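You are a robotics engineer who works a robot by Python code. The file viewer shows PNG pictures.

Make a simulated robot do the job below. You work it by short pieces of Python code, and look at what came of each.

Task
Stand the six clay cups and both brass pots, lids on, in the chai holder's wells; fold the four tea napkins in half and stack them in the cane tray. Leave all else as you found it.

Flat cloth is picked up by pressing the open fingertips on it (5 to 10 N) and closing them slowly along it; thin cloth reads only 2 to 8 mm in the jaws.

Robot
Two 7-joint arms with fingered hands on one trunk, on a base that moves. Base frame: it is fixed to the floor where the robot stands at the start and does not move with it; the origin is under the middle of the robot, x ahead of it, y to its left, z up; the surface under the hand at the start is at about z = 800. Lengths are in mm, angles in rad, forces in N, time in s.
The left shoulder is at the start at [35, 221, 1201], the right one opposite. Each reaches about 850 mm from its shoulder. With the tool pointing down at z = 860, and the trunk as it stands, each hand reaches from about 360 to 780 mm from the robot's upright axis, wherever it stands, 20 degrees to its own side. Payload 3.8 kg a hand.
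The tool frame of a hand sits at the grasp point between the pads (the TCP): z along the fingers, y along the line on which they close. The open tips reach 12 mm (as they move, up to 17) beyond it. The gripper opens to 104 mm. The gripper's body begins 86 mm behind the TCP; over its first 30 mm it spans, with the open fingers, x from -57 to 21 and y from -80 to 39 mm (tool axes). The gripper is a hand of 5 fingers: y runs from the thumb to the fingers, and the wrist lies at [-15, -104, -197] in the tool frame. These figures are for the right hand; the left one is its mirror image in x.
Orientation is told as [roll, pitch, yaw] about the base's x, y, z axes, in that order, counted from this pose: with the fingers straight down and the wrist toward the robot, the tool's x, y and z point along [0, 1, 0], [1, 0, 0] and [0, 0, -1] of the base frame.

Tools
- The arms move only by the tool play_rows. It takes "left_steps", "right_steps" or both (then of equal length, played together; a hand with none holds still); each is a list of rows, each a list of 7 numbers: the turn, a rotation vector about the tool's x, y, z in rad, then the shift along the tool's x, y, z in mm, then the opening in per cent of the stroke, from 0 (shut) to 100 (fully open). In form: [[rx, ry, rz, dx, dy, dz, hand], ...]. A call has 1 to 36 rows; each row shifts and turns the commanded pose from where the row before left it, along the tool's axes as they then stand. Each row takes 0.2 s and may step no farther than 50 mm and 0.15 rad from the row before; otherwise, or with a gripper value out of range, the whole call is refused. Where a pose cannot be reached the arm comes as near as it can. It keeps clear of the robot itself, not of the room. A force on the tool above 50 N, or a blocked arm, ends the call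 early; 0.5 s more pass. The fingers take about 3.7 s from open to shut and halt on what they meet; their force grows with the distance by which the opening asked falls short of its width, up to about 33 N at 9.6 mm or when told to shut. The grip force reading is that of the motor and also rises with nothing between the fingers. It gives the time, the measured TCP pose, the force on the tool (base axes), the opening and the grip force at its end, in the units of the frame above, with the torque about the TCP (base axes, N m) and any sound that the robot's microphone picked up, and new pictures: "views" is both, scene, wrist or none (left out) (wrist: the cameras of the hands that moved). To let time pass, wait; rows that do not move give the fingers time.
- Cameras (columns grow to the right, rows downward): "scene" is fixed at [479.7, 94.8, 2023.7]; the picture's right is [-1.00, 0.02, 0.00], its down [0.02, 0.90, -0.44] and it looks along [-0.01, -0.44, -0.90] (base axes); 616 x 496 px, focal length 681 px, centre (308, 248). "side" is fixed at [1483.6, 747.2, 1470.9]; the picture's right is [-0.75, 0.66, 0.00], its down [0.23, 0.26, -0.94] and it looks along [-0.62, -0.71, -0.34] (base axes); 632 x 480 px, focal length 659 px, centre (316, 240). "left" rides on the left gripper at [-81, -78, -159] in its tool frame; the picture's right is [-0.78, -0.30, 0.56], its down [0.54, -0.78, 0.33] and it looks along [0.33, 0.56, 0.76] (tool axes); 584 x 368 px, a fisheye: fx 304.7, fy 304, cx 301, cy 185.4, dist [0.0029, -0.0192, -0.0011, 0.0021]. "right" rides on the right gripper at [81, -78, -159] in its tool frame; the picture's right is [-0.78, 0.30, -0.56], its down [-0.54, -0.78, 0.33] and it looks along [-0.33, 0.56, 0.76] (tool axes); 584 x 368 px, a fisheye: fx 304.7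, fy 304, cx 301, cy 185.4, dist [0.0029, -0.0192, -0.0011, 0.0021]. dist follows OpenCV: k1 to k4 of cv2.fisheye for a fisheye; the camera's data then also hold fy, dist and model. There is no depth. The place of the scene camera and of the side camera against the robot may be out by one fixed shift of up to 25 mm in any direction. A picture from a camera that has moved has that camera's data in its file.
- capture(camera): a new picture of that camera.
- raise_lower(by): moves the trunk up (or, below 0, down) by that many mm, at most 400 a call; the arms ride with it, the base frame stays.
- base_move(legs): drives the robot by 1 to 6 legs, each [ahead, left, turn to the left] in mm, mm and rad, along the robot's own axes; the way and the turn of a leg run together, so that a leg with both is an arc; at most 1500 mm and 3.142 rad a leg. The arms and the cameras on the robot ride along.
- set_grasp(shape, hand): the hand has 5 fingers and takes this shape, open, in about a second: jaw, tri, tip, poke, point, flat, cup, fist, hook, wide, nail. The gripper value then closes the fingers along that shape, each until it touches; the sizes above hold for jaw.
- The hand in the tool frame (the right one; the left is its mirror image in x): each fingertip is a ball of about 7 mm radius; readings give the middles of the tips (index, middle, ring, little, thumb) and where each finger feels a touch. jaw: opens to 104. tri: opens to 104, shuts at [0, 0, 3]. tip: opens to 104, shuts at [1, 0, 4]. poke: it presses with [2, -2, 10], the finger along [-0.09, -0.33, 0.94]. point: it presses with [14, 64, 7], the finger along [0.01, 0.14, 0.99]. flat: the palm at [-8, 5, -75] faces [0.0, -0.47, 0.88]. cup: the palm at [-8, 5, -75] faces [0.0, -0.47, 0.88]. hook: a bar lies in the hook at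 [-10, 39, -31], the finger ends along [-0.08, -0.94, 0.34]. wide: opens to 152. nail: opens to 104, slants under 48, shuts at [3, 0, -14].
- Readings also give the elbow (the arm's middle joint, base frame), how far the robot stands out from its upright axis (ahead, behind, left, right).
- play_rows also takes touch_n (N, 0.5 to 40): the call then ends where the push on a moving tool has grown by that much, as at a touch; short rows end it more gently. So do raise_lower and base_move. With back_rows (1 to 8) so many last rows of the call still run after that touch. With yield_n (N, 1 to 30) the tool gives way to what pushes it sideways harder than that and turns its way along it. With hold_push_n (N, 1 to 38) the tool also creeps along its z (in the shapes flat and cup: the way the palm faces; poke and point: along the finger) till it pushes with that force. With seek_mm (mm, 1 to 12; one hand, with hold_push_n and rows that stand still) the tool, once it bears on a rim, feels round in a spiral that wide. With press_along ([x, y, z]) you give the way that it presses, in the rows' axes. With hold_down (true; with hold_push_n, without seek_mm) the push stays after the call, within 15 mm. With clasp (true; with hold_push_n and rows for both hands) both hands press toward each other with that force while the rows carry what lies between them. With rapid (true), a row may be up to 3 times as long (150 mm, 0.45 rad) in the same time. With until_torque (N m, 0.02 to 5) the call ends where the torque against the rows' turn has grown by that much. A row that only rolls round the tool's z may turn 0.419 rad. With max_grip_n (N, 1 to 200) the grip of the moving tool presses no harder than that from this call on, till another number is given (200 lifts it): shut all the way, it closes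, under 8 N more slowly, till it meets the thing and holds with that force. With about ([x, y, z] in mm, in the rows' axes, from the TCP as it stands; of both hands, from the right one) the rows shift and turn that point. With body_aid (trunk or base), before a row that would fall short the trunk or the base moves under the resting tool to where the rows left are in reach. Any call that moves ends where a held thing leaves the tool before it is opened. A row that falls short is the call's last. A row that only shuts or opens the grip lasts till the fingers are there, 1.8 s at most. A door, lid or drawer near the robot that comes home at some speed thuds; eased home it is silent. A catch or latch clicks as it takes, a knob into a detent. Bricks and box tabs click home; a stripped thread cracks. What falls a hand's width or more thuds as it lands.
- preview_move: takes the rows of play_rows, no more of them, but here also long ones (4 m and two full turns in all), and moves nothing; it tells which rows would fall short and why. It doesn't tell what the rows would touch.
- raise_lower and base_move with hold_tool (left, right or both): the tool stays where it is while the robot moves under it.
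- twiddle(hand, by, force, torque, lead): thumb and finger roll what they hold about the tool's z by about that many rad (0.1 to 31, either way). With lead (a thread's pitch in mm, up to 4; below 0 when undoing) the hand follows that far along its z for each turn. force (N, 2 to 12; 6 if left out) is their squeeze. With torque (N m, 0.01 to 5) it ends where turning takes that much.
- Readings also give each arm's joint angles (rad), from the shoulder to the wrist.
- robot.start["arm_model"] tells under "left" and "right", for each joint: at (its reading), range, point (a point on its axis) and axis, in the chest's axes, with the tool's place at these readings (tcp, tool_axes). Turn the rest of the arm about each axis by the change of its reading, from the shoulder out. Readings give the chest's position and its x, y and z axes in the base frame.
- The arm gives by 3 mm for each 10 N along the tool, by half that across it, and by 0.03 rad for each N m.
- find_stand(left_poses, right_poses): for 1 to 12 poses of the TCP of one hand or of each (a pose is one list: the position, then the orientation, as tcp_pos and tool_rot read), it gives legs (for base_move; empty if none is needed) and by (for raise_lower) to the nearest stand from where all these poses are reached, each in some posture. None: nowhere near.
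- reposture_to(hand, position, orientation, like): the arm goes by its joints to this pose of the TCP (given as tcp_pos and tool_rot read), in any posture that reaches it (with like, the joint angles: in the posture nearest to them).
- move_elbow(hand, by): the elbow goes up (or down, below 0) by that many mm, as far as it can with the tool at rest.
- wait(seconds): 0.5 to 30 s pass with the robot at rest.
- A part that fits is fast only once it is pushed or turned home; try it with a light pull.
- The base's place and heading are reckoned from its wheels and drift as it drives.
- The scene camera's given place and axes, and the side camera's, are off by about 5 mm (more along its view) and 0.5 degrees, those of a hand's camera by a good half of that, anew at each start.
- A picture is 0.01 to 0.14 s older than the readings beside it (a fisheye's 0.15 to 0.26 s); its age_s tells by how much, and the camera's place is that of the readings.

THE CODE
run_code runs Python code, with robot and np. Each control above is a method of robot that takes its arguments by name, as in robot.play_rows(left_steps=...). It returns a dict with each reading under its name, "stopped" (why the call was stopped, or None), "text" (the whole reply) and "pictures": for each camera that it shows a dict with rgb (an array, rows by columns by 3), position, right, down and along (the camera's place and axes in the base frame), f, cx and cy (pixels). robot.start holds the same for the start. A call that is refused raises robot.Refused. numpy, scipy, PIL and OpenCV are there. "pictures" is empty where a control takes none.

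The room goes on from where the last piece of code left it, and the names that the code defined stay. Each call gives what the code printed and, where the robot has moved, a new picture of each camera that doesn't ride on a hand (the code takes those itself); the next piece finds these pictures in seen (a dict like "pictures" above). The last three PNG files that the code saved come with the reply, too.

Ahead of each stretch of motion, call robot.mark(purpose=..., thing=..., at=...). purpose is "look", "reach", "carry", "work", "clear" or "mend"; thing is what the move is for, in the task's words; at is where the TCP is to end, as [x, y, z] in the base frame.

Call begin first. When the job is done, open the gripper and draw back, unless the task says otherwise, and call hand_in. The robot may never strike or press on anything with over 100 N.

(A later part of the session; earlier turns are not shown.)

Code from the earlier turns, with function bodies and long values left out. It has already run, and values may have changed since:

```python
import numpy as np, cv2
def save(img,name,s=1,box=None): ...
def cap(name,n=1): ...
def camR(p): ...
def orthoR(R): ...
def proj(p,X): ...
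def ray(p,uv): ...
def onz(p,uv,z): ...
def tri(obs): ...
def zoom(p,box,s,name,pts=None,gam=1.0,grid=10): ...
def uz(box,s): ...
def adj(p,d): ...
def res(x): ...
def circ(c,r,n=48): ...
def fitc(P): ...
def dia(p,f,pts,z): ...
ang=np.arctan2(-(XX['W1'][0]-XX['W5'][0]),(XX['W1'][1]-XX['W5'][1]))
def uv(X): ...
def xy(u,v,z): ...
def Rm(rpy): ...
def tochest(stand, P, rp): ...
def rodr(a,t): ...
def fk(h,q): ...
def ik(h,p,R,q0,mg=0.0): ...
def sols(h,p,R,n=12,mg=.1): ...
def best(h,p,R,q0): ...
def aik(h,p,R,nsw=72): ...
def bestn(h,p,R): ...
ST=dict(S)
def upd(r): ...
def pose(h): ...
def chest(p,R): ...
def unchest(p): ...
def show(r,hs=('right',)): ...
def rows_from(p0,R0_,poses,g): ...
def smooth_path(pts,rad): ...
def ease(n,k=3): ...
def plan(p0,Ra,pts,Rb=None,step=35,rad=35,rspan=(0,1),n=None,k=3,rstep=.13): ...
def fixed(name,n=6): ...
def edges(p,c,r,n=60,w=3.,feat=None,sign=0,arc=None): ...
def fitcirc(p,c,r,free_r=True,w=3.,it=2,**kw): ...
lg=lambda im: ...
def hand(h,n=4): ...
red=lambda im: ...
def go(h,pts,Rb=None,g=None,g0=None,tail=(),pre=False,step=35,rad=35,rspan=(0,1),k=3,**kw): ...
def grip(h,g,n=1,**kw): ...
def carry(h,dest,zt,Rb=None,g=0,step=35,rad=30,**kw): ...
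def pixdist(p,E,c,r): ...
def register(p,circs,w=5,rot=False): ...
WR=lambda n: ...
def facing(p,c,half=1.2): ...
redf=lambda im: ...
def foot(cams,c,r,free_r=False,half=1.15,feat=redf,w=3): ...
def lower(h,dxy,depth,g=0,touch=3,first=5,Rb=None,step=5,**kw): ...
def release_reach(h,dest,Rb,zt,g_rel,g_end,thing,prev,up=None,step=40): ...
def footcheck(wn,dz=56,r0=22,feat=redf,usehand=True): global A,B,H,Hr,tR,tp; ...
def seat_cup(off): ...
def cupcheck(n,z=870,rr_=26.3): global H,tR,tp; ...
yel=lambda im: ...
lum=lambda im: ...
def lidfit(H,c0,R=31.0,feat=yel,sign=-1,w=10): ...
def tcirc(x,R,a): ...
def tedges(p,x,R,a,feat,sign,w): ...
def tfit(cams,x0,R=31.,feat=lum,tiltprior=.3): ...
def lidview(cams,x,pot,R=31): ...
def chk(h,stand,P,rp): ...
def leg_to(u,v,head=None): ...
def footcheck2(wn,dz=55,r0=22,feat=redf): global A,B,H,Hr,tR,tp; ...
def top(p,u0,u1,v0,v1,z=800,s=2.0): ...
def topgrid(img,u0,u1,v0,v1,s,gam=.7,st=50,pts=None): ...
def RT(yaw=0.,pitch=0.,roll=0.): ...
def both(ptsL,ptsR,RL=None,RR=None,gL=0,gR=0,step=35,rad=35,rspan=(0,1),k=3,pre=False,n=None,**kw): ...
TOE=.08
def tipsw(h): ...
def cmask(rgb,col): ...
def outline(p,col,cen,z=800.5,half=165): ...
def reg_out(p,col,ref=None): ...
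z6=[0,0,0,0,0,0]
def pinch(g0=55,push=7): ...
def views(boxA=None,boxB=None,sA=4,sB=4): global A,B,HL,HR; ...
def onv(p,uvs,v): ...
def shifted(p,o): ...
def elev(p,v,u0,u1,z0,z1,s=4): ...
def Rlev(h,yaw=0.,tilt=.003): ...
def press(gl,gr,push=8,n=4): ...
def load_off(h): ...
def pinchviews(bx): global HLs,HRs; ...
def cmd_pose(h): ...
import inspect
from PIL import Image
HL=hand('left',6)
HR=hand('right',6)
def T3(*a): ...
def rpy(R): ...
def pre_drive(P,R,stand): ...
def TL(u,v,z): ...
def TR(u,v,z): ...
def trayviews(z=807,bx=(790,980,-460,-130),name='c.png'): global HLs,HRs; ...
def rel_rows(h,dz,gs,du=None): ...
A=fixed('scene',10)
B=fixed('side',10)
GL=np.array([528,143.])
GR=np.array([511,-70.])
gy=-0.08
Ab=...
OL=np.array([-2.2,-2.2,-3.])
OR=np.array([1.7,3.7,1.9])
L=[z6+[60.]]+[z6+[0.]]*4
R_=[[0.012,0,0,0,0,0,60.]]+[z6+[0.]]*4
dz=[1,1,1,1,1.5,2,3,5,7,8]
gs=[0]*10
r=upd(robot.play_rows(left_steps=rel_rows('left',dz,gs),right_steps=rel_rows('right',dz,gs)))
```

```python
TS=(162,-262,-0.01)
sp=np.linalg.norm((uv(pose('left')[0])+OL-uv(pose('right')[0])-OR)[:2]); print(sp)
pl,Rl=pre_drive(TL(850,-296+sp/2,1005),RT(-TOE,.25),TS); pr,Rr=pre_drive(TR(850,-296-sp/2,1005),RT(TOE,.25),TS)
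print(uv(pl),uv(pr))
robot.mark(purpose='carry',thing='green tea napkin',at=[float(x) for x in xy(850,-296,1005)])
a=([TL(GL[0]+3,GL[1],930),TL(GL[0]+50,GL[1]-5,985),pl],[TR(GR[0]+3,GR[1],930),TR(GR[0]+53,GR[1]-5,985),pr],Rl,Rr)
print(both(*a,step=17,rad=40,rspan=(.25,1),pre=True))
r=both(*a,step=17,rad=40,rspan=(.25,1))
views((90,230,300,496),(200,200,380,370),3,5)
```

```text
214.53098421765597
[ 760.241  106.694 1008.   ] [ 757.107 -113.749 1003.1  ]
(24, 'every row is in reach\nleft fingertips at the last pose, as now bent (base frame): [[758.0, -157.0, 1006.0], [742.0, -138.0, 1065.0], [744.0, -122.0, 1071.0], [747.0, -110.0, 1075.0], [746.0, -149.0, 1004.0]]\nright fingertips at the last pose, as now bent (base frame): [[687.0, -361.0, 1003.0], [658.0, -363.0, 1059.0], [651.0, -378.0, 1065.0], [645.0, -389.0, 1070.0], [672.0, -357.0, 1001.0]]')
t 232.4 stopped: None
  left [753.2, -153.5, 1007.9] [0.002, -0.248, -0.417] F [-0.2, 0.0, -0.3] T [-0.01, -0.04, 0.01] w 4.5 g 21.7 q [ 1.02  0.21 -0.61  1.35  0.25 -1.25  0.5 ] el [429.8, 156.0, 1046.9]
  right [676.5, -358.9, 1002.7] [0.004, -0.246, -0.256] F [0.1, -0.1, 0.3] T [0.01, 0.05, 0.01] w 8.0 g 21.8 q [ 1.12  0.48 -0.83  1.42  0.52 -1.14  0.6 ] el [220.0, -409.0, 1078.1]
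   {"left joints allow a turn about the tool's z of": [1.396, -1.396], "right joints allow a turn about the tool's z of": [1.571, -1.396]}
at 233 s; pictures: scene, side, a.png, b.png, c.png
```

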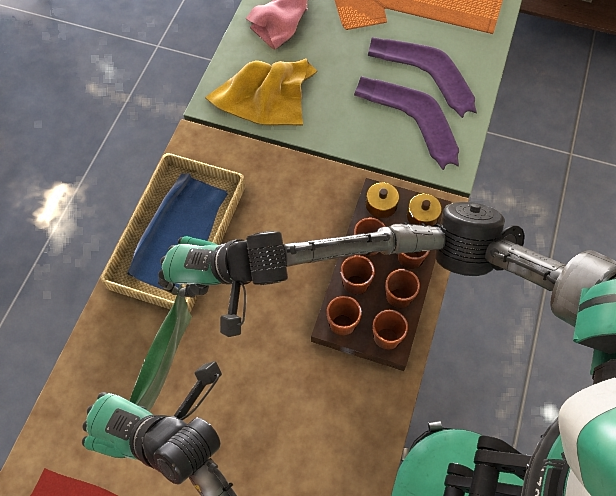

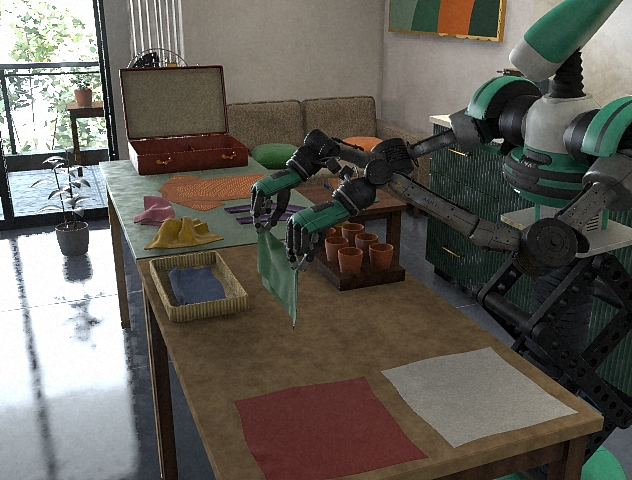

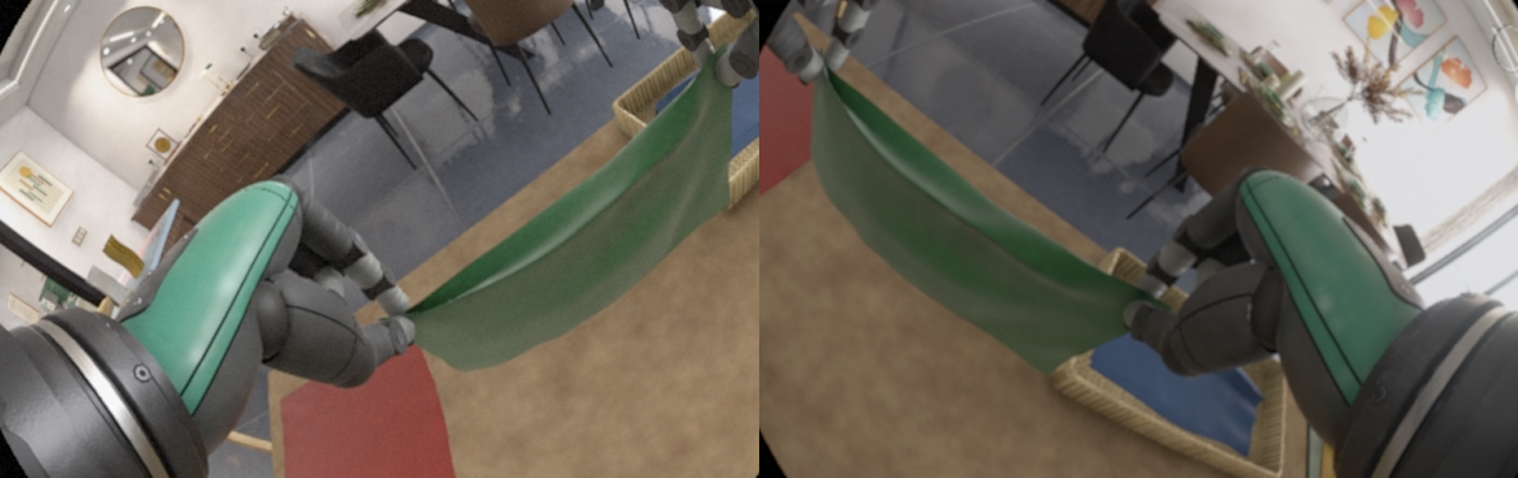

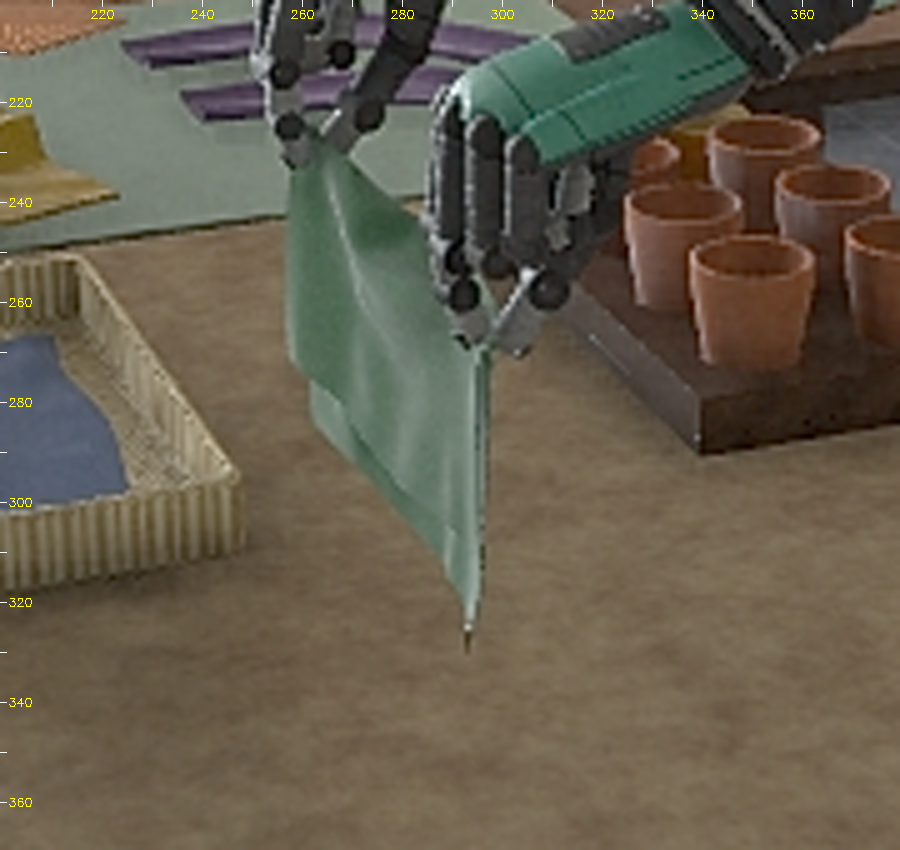

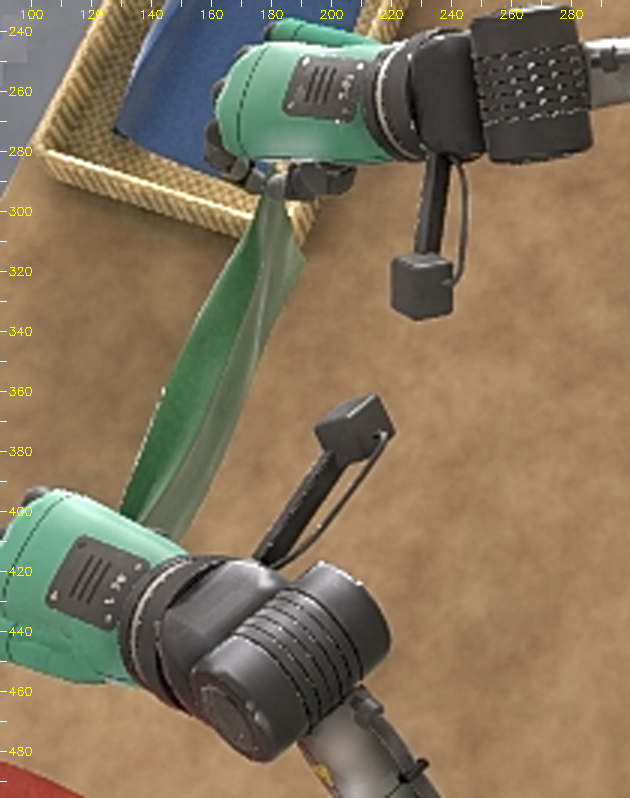

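```python
B=fixed('side',14); zoom(B,(245,215,315,340),8,'a.png',gam=.75)
zoom(HL,(300,20,584,300),3,'b.png',gam=.55)
zoom(HR,(0,20,340,300),3,'c.png',gam=.55)
HLs,HRs=shifted(HL,OL),shifted(HR,OR)
print(uv(pose('left')[0])+OL,uv(pose('right')[0])+OR)
r=tri([(B,(262,284)),(A,(191,316)),(HLs,(728/1.3,209/1.3)),(HRs,((1046-759)/1.3,372/1.3))]); print(r[1],uv(r[0]))
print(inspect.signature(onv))
for q,v_ in (((257.5,271),-120),((293,330),125),((290,307),125)): print(q,uv(onv(B,q,v_)))
```

```text
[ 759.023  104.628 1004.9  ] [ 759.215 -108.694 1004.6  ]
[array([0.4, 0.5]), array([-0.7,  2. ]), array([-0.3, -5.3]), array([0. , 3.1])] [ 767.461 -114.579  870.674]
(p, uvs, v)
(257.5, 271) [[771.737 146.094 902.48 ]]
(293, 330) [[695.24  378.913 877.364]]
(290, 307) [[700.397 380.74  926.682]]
at 233 s; pictures: a.png, b.png, c.png
```

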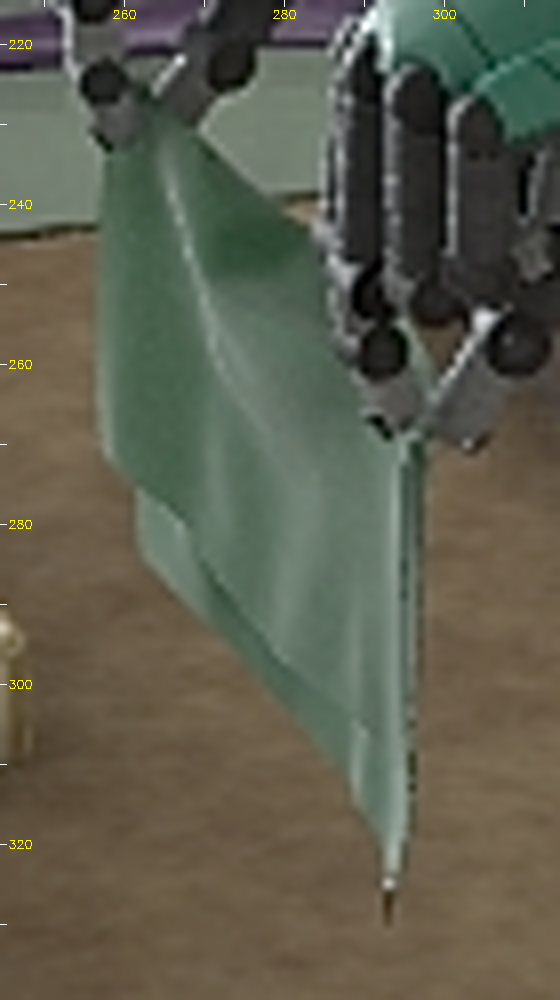

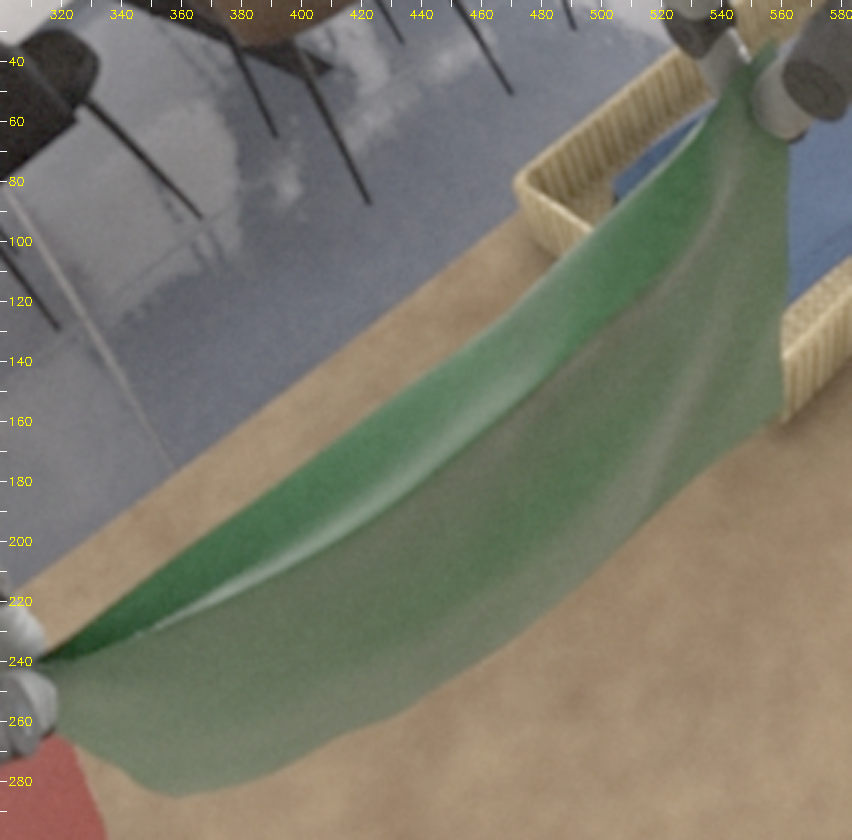

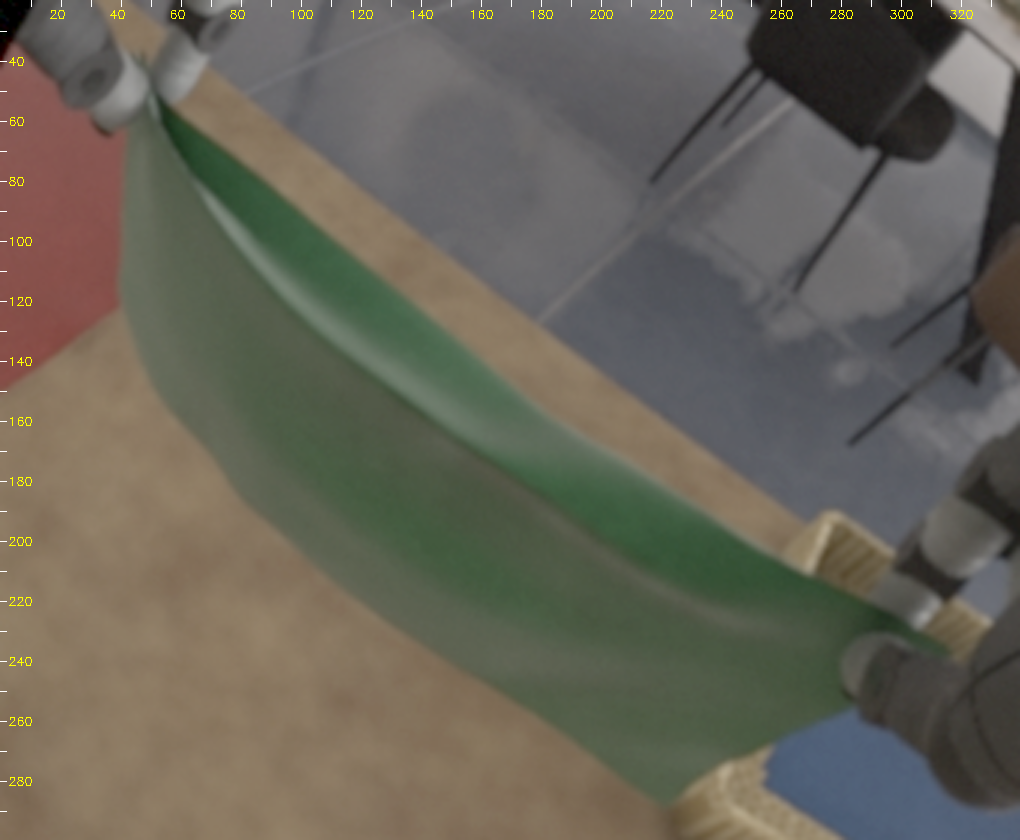

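```python
r=upd(robot.base_move(legs=[leg_to(TS[0],TS[1],ang+TS[2])])); show(r,('left','right')); print(r['robot x, y, heading'],uv(np.r_[r['robot x, y, heading'][:2],0]))
print(uv(pose('left')[0]),uv(pose('right')[0]))
views((90,130,260,320),(150,180,270,330),4,6)
bx=(770,1000,-480,-110)
HLs,HRs=shifted(HL,OL),shifted(HR,OR)
Image.fromarray(np.vstack([np.hstack([topgrid(top(p_,*bx,z=836,s=2),*bx,2) for p_ in pp]) for pp in ((HLs,HRs),(Ab,A))])).save('c.png')
```

```text
t 236.1 stopped: None
  left [739.0, -456.5, 1007.4] [0.0, -0.248, -0.415] F [-0.4, 0.1, -0.6] T [-0.04, -0.1, 0.01] w 4.5 g 22.2 q [ 1.02  0.21 -0.61  1.35  0.25 -1.24  0.5 ] el [415.0, -148.2, 1047.1]
  right [661.6, -661.8, 1003.0] [-0.002, -0.248, -0.255] F [-0.5, 0.2, 0.3] T [-0.01, -0.02, 0.0] w 8.0 g 22.2 q [ 1.12  0.48 -0.84  1.42  0.52 -1.14  0.6 ] el [204.9, -712.9, 1077.9]
[60.6, -302.3, -0.344] [ 158.069 -264.711    0.   ]
[ 849.019 -183.52  1007.4  ] [ 844.618 -402.882 1003.   ]
at 237 s; pictures: scene, side, a.png, b.png, c.png
```

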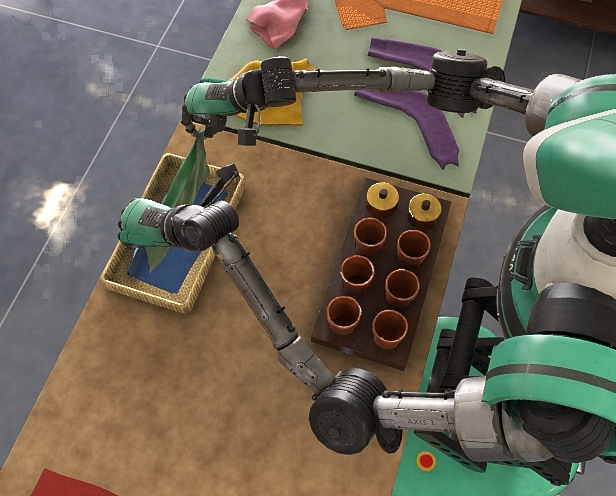

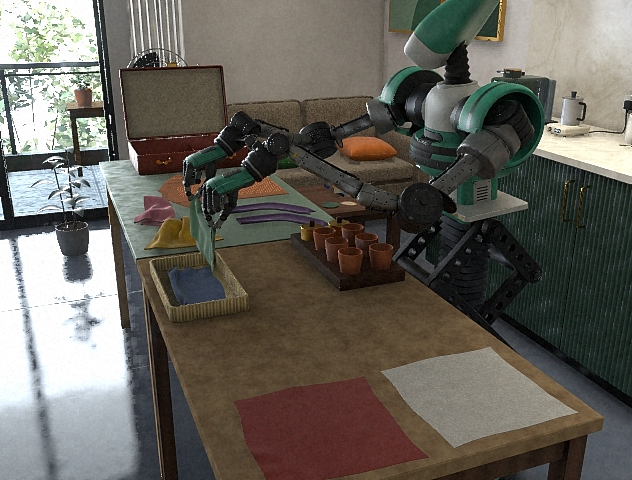

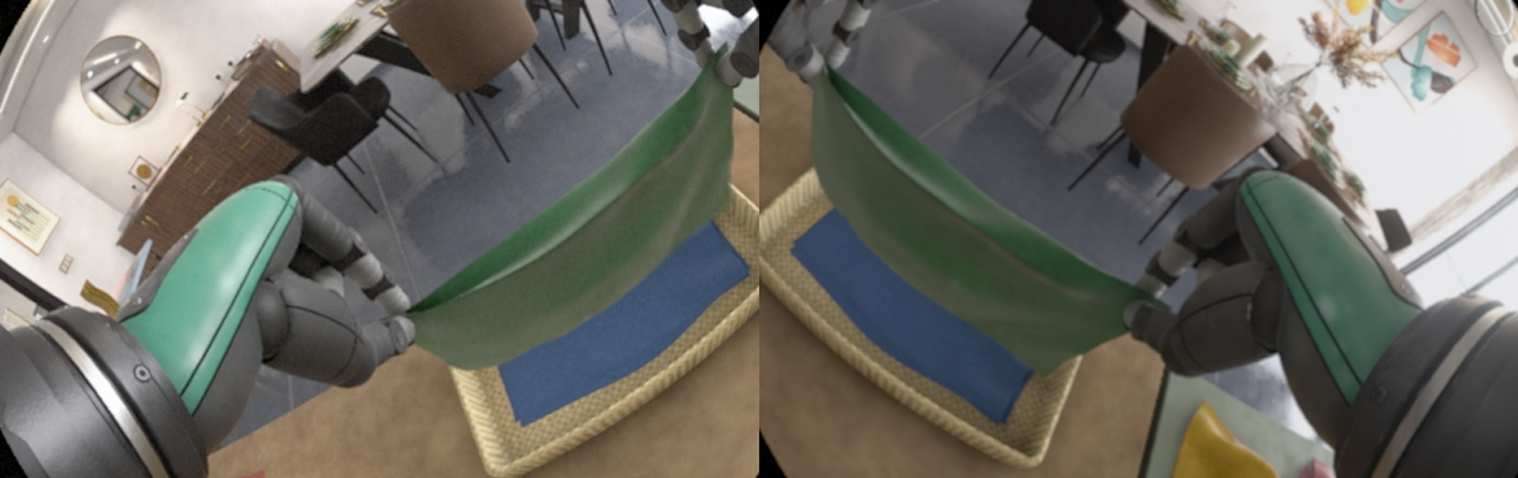

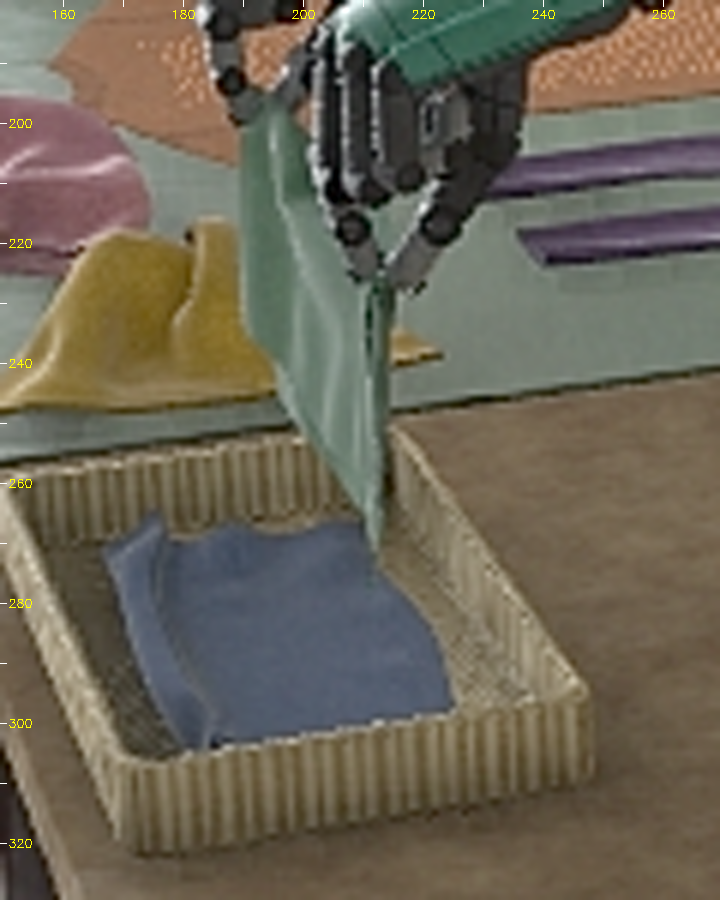

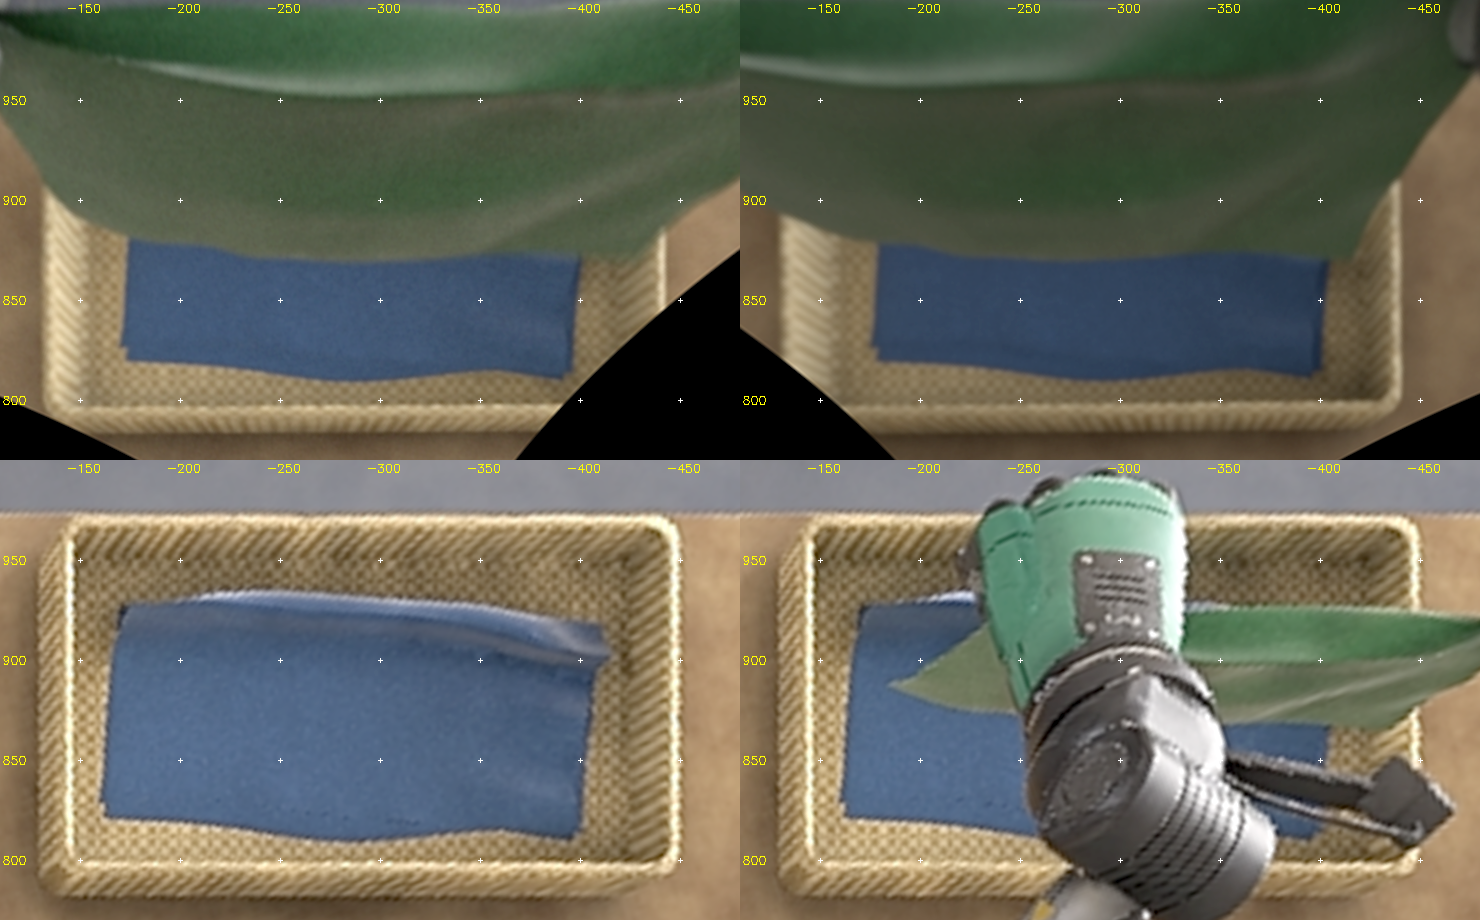

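```python
OL=OL+[0,-10,0]; OR=OR+[0,-10,0]
vl,vr=-195,-409.5
a=([TL(905,vl,992),TL(936,vl,968),TL(936,vl,934),TL(915,vl,917)],[TR(903,vr,998),TR(933,vr,976),TR(933,vr,943),TR(912,vr,926)],RT(-TOE,.45),RT(TOE,.45))
print(both(*a,step=12,rad=14,rspan=(0,.6),pre=True))
r=both(*a,step=12,rad=14,rspan=(0,.6))
views((90,130,260,320),(130,200,260,330),4,6)
```

```text
(15, 'every row is in reach\nleft fingertips at the last pose, as now bent (base frame): [[808.0, -483.0, 920.0], [782.0, -460.0, 973.0], [783.0, -443.0, 978.0], [785.0, -430.0, 982.0], [797.0, -475.0, 915.0]]\nright fingertips at the last pose, as now bent (base frame): [[734.0, -685.0, 926.0], [695.0, -685.0, 976.0], [686.0, -701.0, 981.0], [680.0, -711.0, 985.0], [720.0, -683.0, 921.0]]')
t 240.2 stopped: None
  left [803.4, -479.3, 920.4] [0.0, -0.452, -0.422] F [-0.4, -0.3, 0.2] T [0.02, -0.04, 0.03] w 4.5 g 22.1 q [ 1.    0.15 -0.7   0.98  0.07 -0.7   0.62] el [405.9, -166.3, 1039.0]
  right [723.9, -684.9, 924.1] [0.0, -0.449, -0.256] F [-0.3, 0.2, 0.3] T [-0.01, 0.01, 0.0] w 8.0 g 22.0 q [ 1.03  0.35 -0.84  1.08  0.26 -0.68  0.66] el [218.0, -677.2, 1049.0]
   {"left joints allow a turn about the tool's z of": [0.524, -0.873], "right joints allow a turn about the tool's z of": [1.222, -0.349]}
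at 240 s; pictures: scene, side, a.png, b.png, c.png
```

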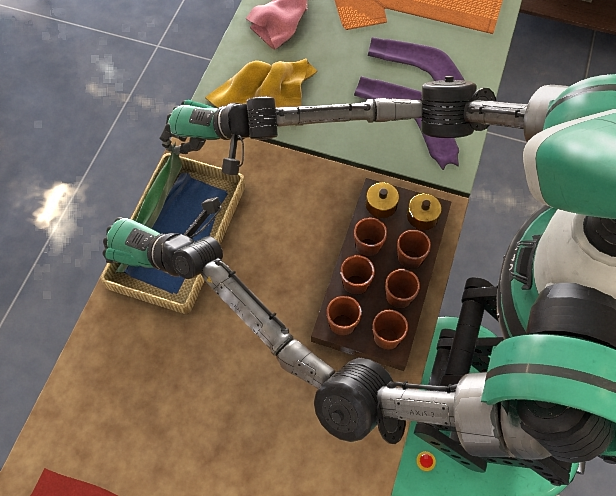

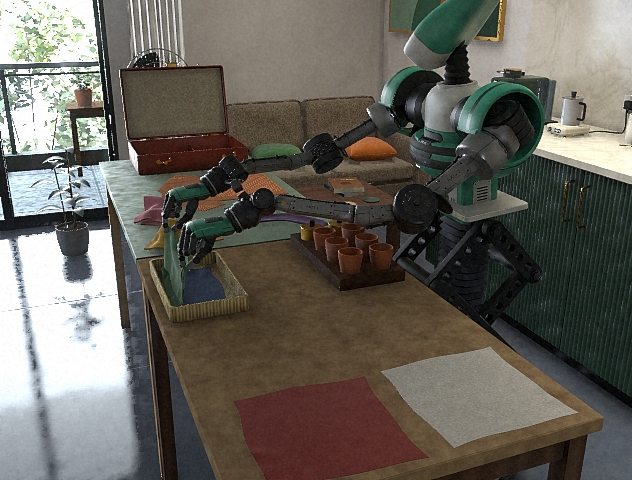

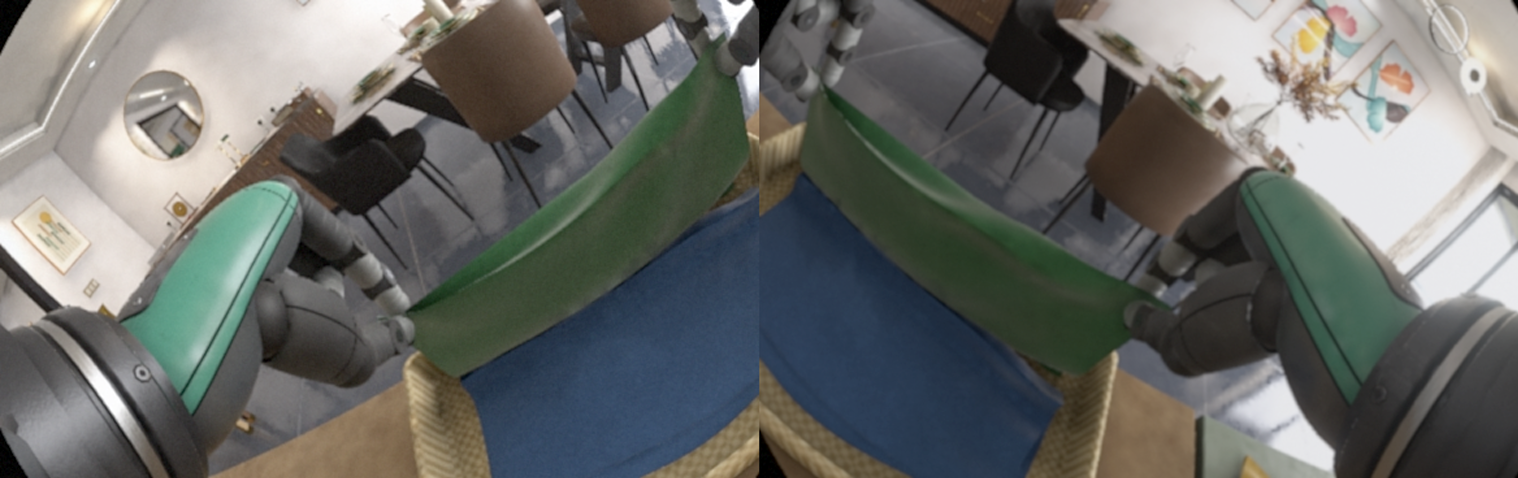

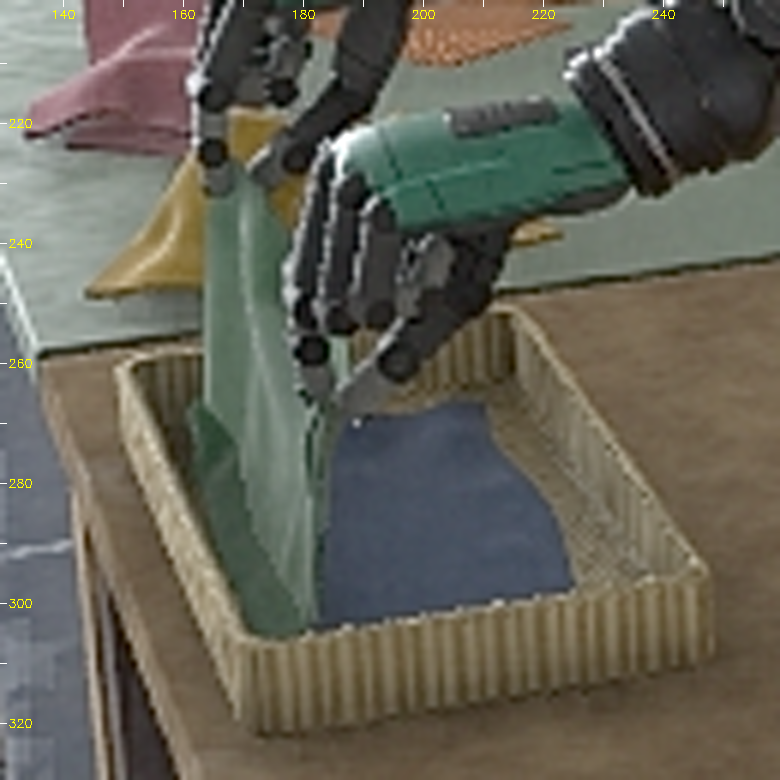

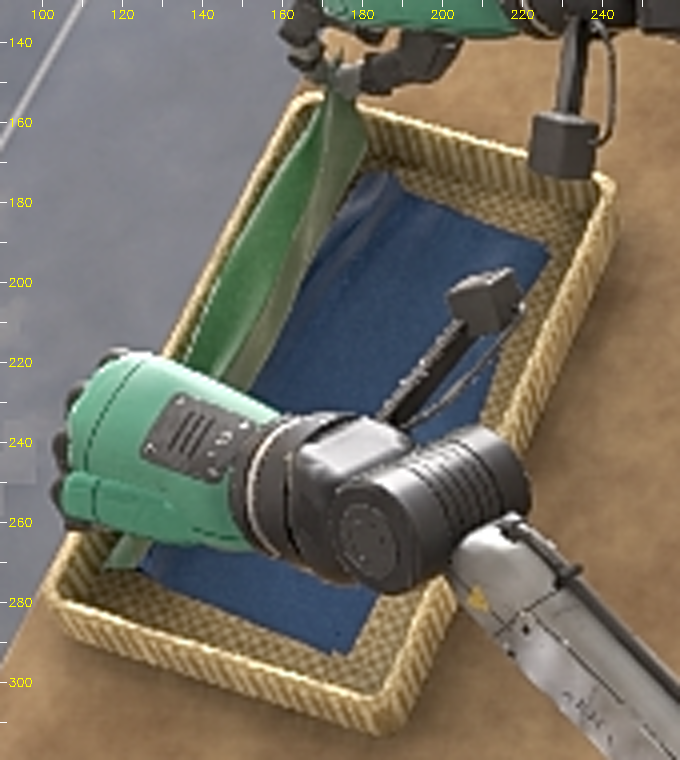

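```python
print(uv(onz(A,np.array([[115,272]]),807)),uv(onz(B,np.array([[161,266.5],[162,282],[166,294],[171,304.5]]),807)))
print(onv(B,np.array([[163.5,265]]),-425),onv(B,np.array([[169,275]]),-370),onv(B,np.array([[171,286]]),-290),onv(B,np.array([[178,297]]),-220),onv(B,np.array([[182,301]]),-180))
B=fixed('side',14); zoom(B,(145,220,205,315),11,'a.png',gam=.7)
A=fixed('scene',10); zoom(A,(95,235,165,300),11,'b.png',gam=.7)
```

```text
[[ 962.493 -175.28   807.   ]] [[ 938.516 -461.851  807.   ]
 [ 953.11  -358.741  807.   ]
 [ 956.207 -283.533  807.   ]
 [ 955.509 -221.3    807.   ]]
[[ 936.851 -425.     825.013]] [[ 932.995 -370.     818.284]] [[ 942.032 -290.     822.84 ]] [[ 938.503 -220.     823.641]] [[ 936.61  -180.     830.777]]
at 240 s; pictures: a.png, b.png
```

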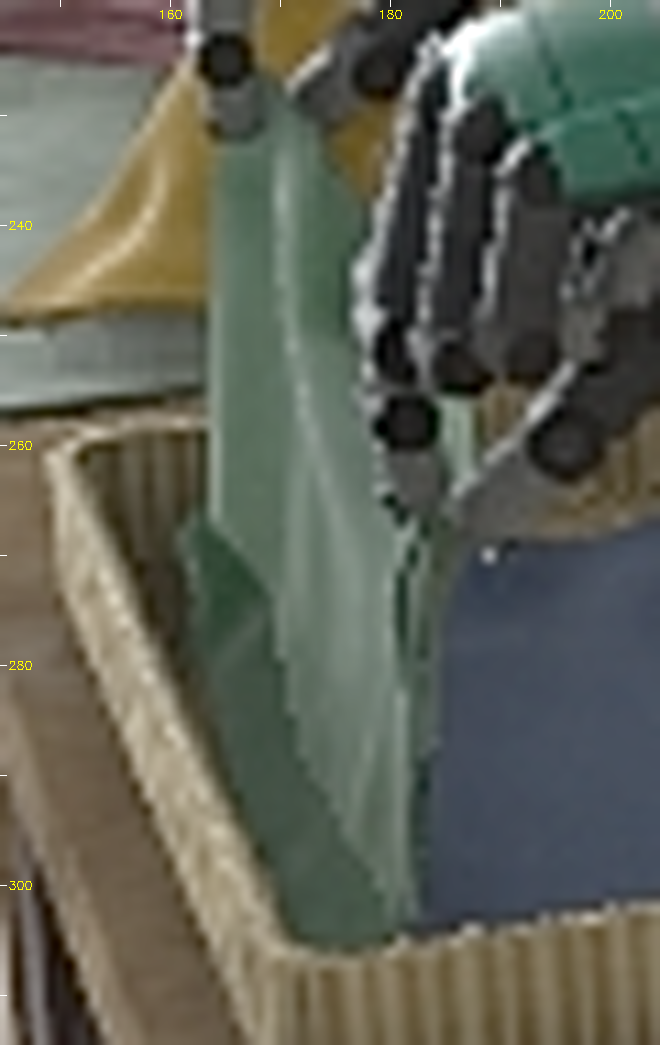

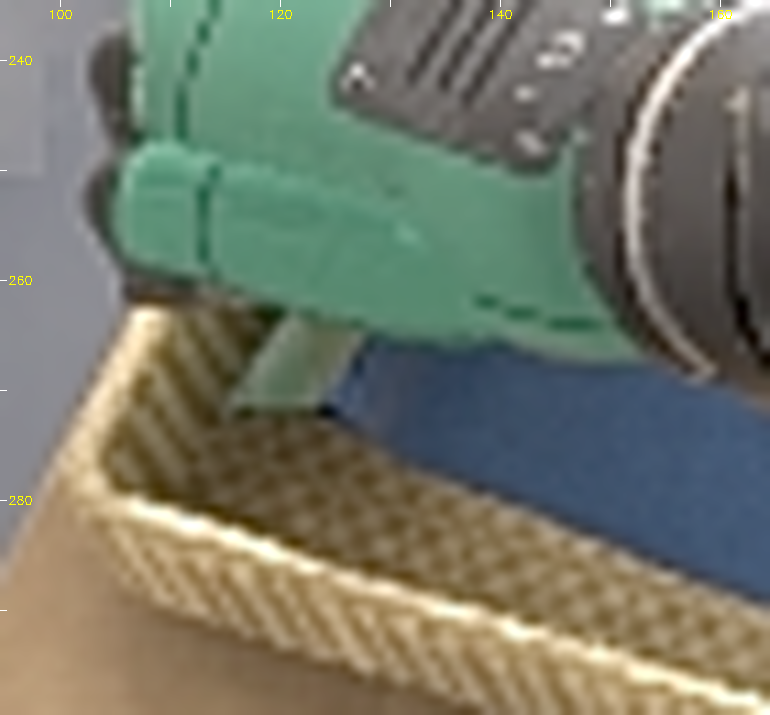

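```python
a=([TL(921,vl,909),TL(920,vl,896),TL(893,vl,866),TL(868,vl,838)],[TR(923,vr,919),TR(922,vr,905),TR(888,vr,868),TR(856,vr,836)],RT(-TOE,.2),RT(TOE,.2))
print(both(*a,step=10,rad=6,rspan=(.25,1),pre=True))
r=both(*a,step=10,rad=6,rspan=(.25,1))
views((90,130,260,320),(130,200,260,330),4,6); trayviews(812)
```

```text
(15, 'every row is in reach\nleft fingertips at the last pose, as now bent (base frame): [[763.0, -466.0, 839.0], [750.0, -449.0, 899.0], [753.0, -432.0, 905.0], [756.0, -420.0, 910.0], [751.0, -458.0, 837.0]]\nright fingertips at the last pose, as now bent (base frame): [[681.0, -666.0, 833.0], [655.0, -669.0, 891.0], [647.0, -685.0, 897.0], [642.0, -696.0, 902.0], [666.0, -663.0, 832.0]]')
t 243.9 stopped: None
  left [758.6, -462.6, 840.7] [0.0, -0.195, -0.421] F [-0.5, -0.6, -0.3] T [0.03, -0.09, 0.05] w 4.5 g 21.5 q [ 0.96  0.15 -0.74  0.94  0.23 -0.84  0.55] el [398.3, -163.1, 1027.9]
  right [670.0, -665.1, 833.5] [0.0, -0.197, -0.26] F [-0.1, 0.3, 0.1] T [-0.01, -0.01, 0.0] w 8.0 g 22.0 q [ 0.95  0.37 -0.9   1.1   0.39 -0.81  0.61] el [203.0, -676.1, 1031.0]
   {"left joints allow a turn about the tool's z of": [0.873, -0.873], "right joints allow a turn about the tool's z of": [1.222, -1.047]}
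at 244 s; pictures: scene, side, a.png, b.png, c.png
```

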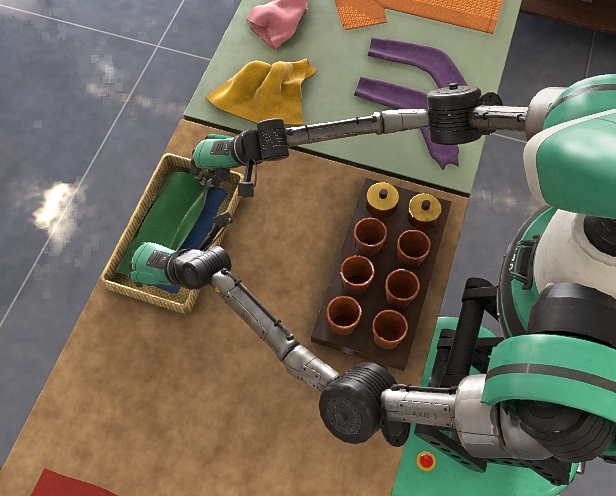

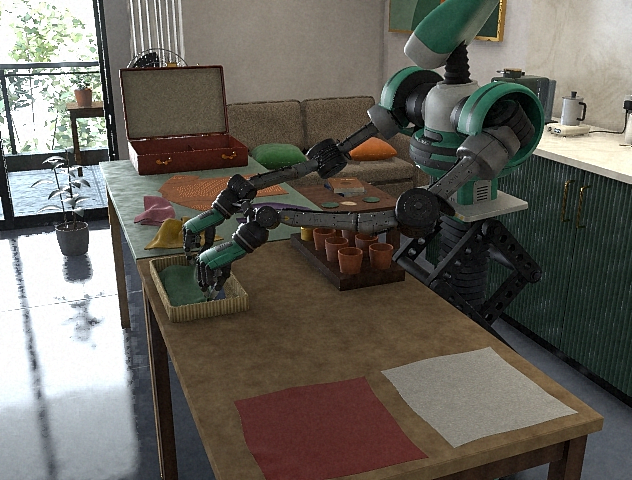

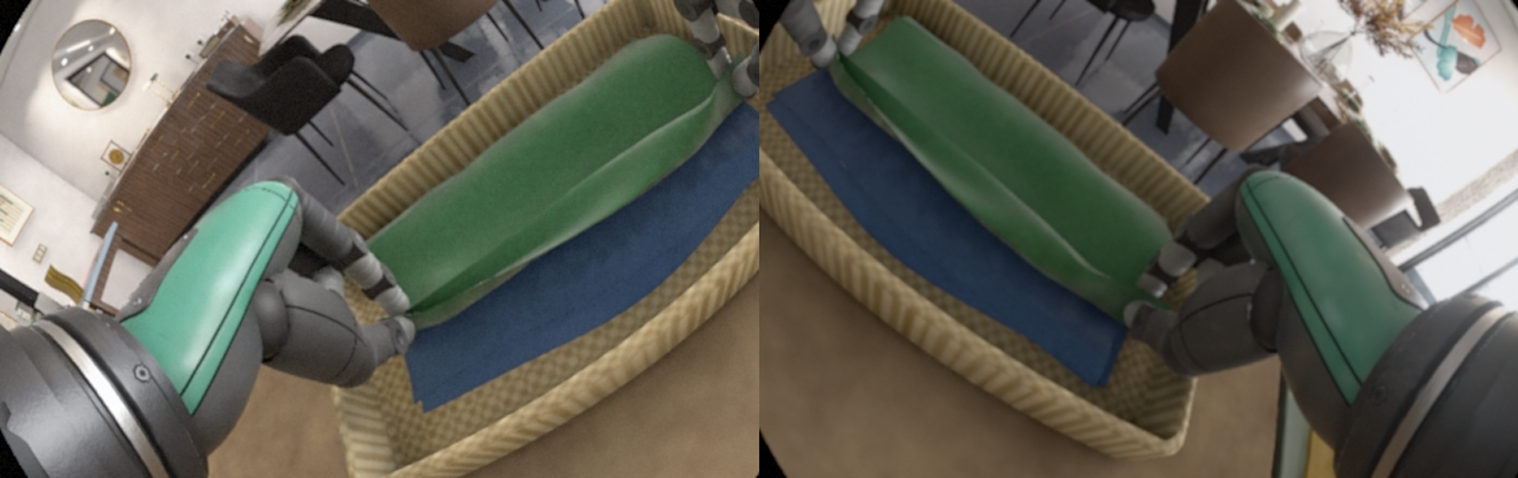

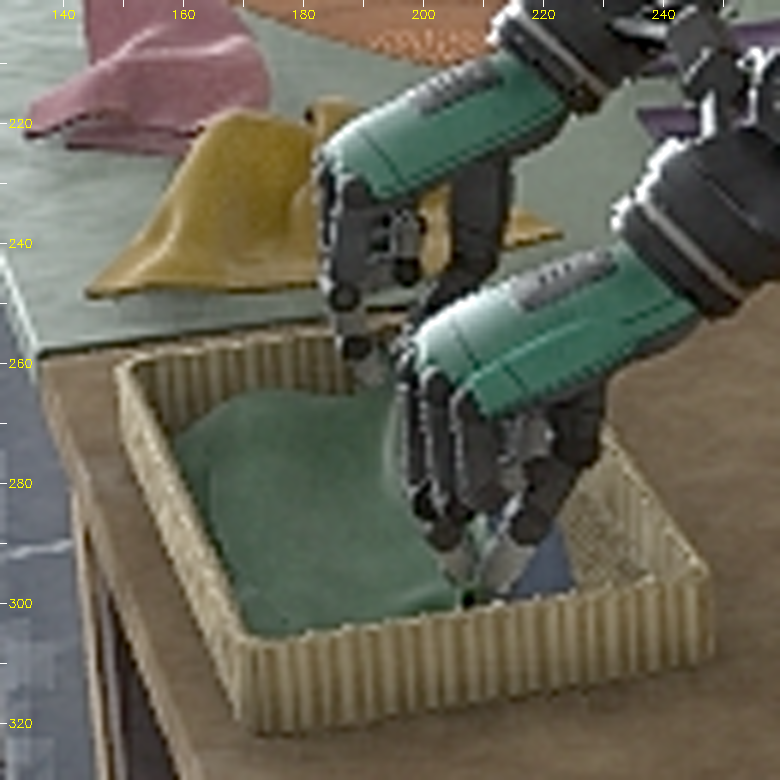

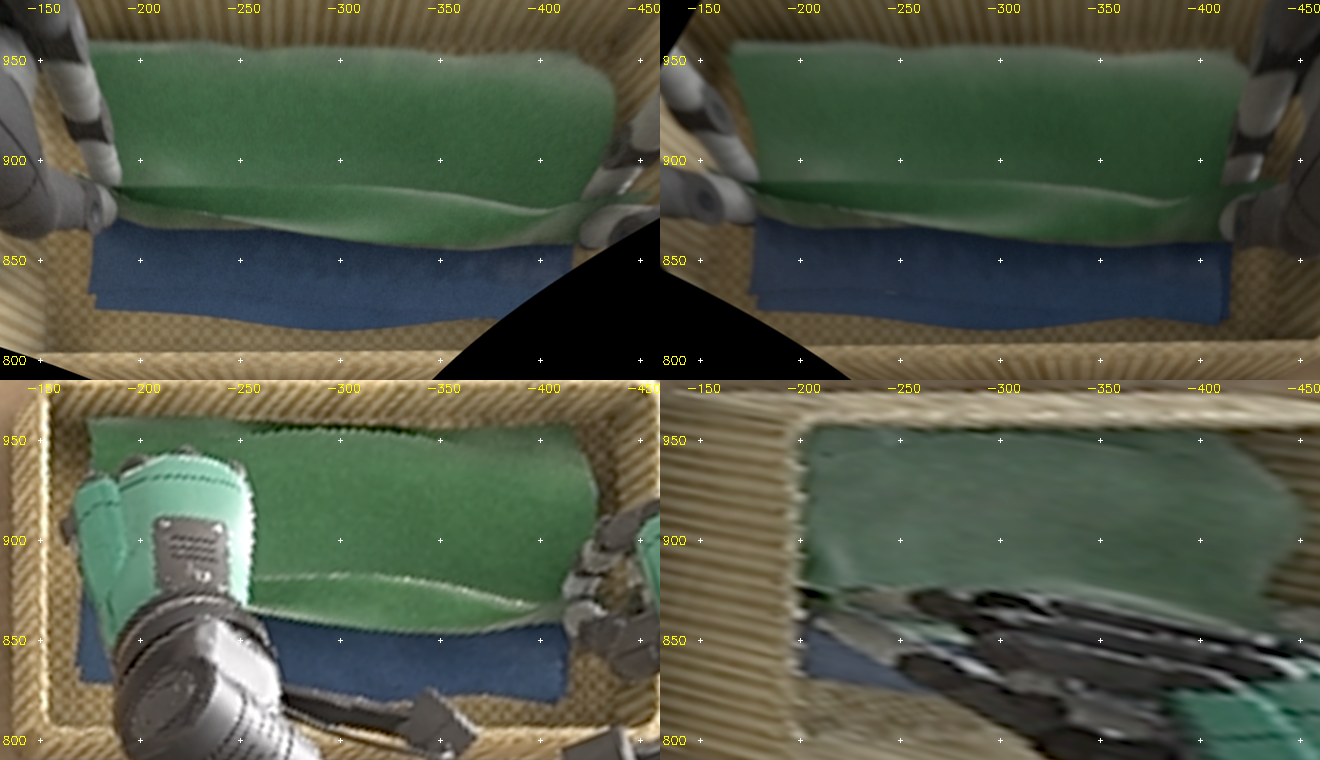

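```python
r=both([TL(850,vl,831)],[TR(841,vr,830)],RT(-TOE,.1),RT(TOE,.1),step=5)
views((90,130,260,320),(130,200,260,330),4,6); trayviews(812)
```

```text
t 245.7 stopped: None
  left [742.8, -457.0, 834.5] [0.002, -0.103, -0.422] F [0.1, 0.2, 0.2] T [-0.02, 0.0, -0.02] w 4.5 g 22.0 q [ 0.96  0.15 -0.74  0.96  0.29 -0.94  0.5 ] el [398.9, -163.0, 1029.0]
  right [657.4, -659.7, 828.1] [-0.002, -0.105, -0.26] F [-0.2, 0.3, -0.1] T [-0.03, -0.04, -0.02] w 8.0 g 21.9 q [ 0.97  0.36 -0.9   1.1   0.46 -0.9   0.56] el [206.2, -675.1, 1034.1]
   {"left joints allow a turn about the tool's z of": [0.873, -0.873], "right joints allow a turn about the tool's z of": [1.222, -1.047]}
at 246 s; pictures: scene, side, a.png, b.png, c.png
```

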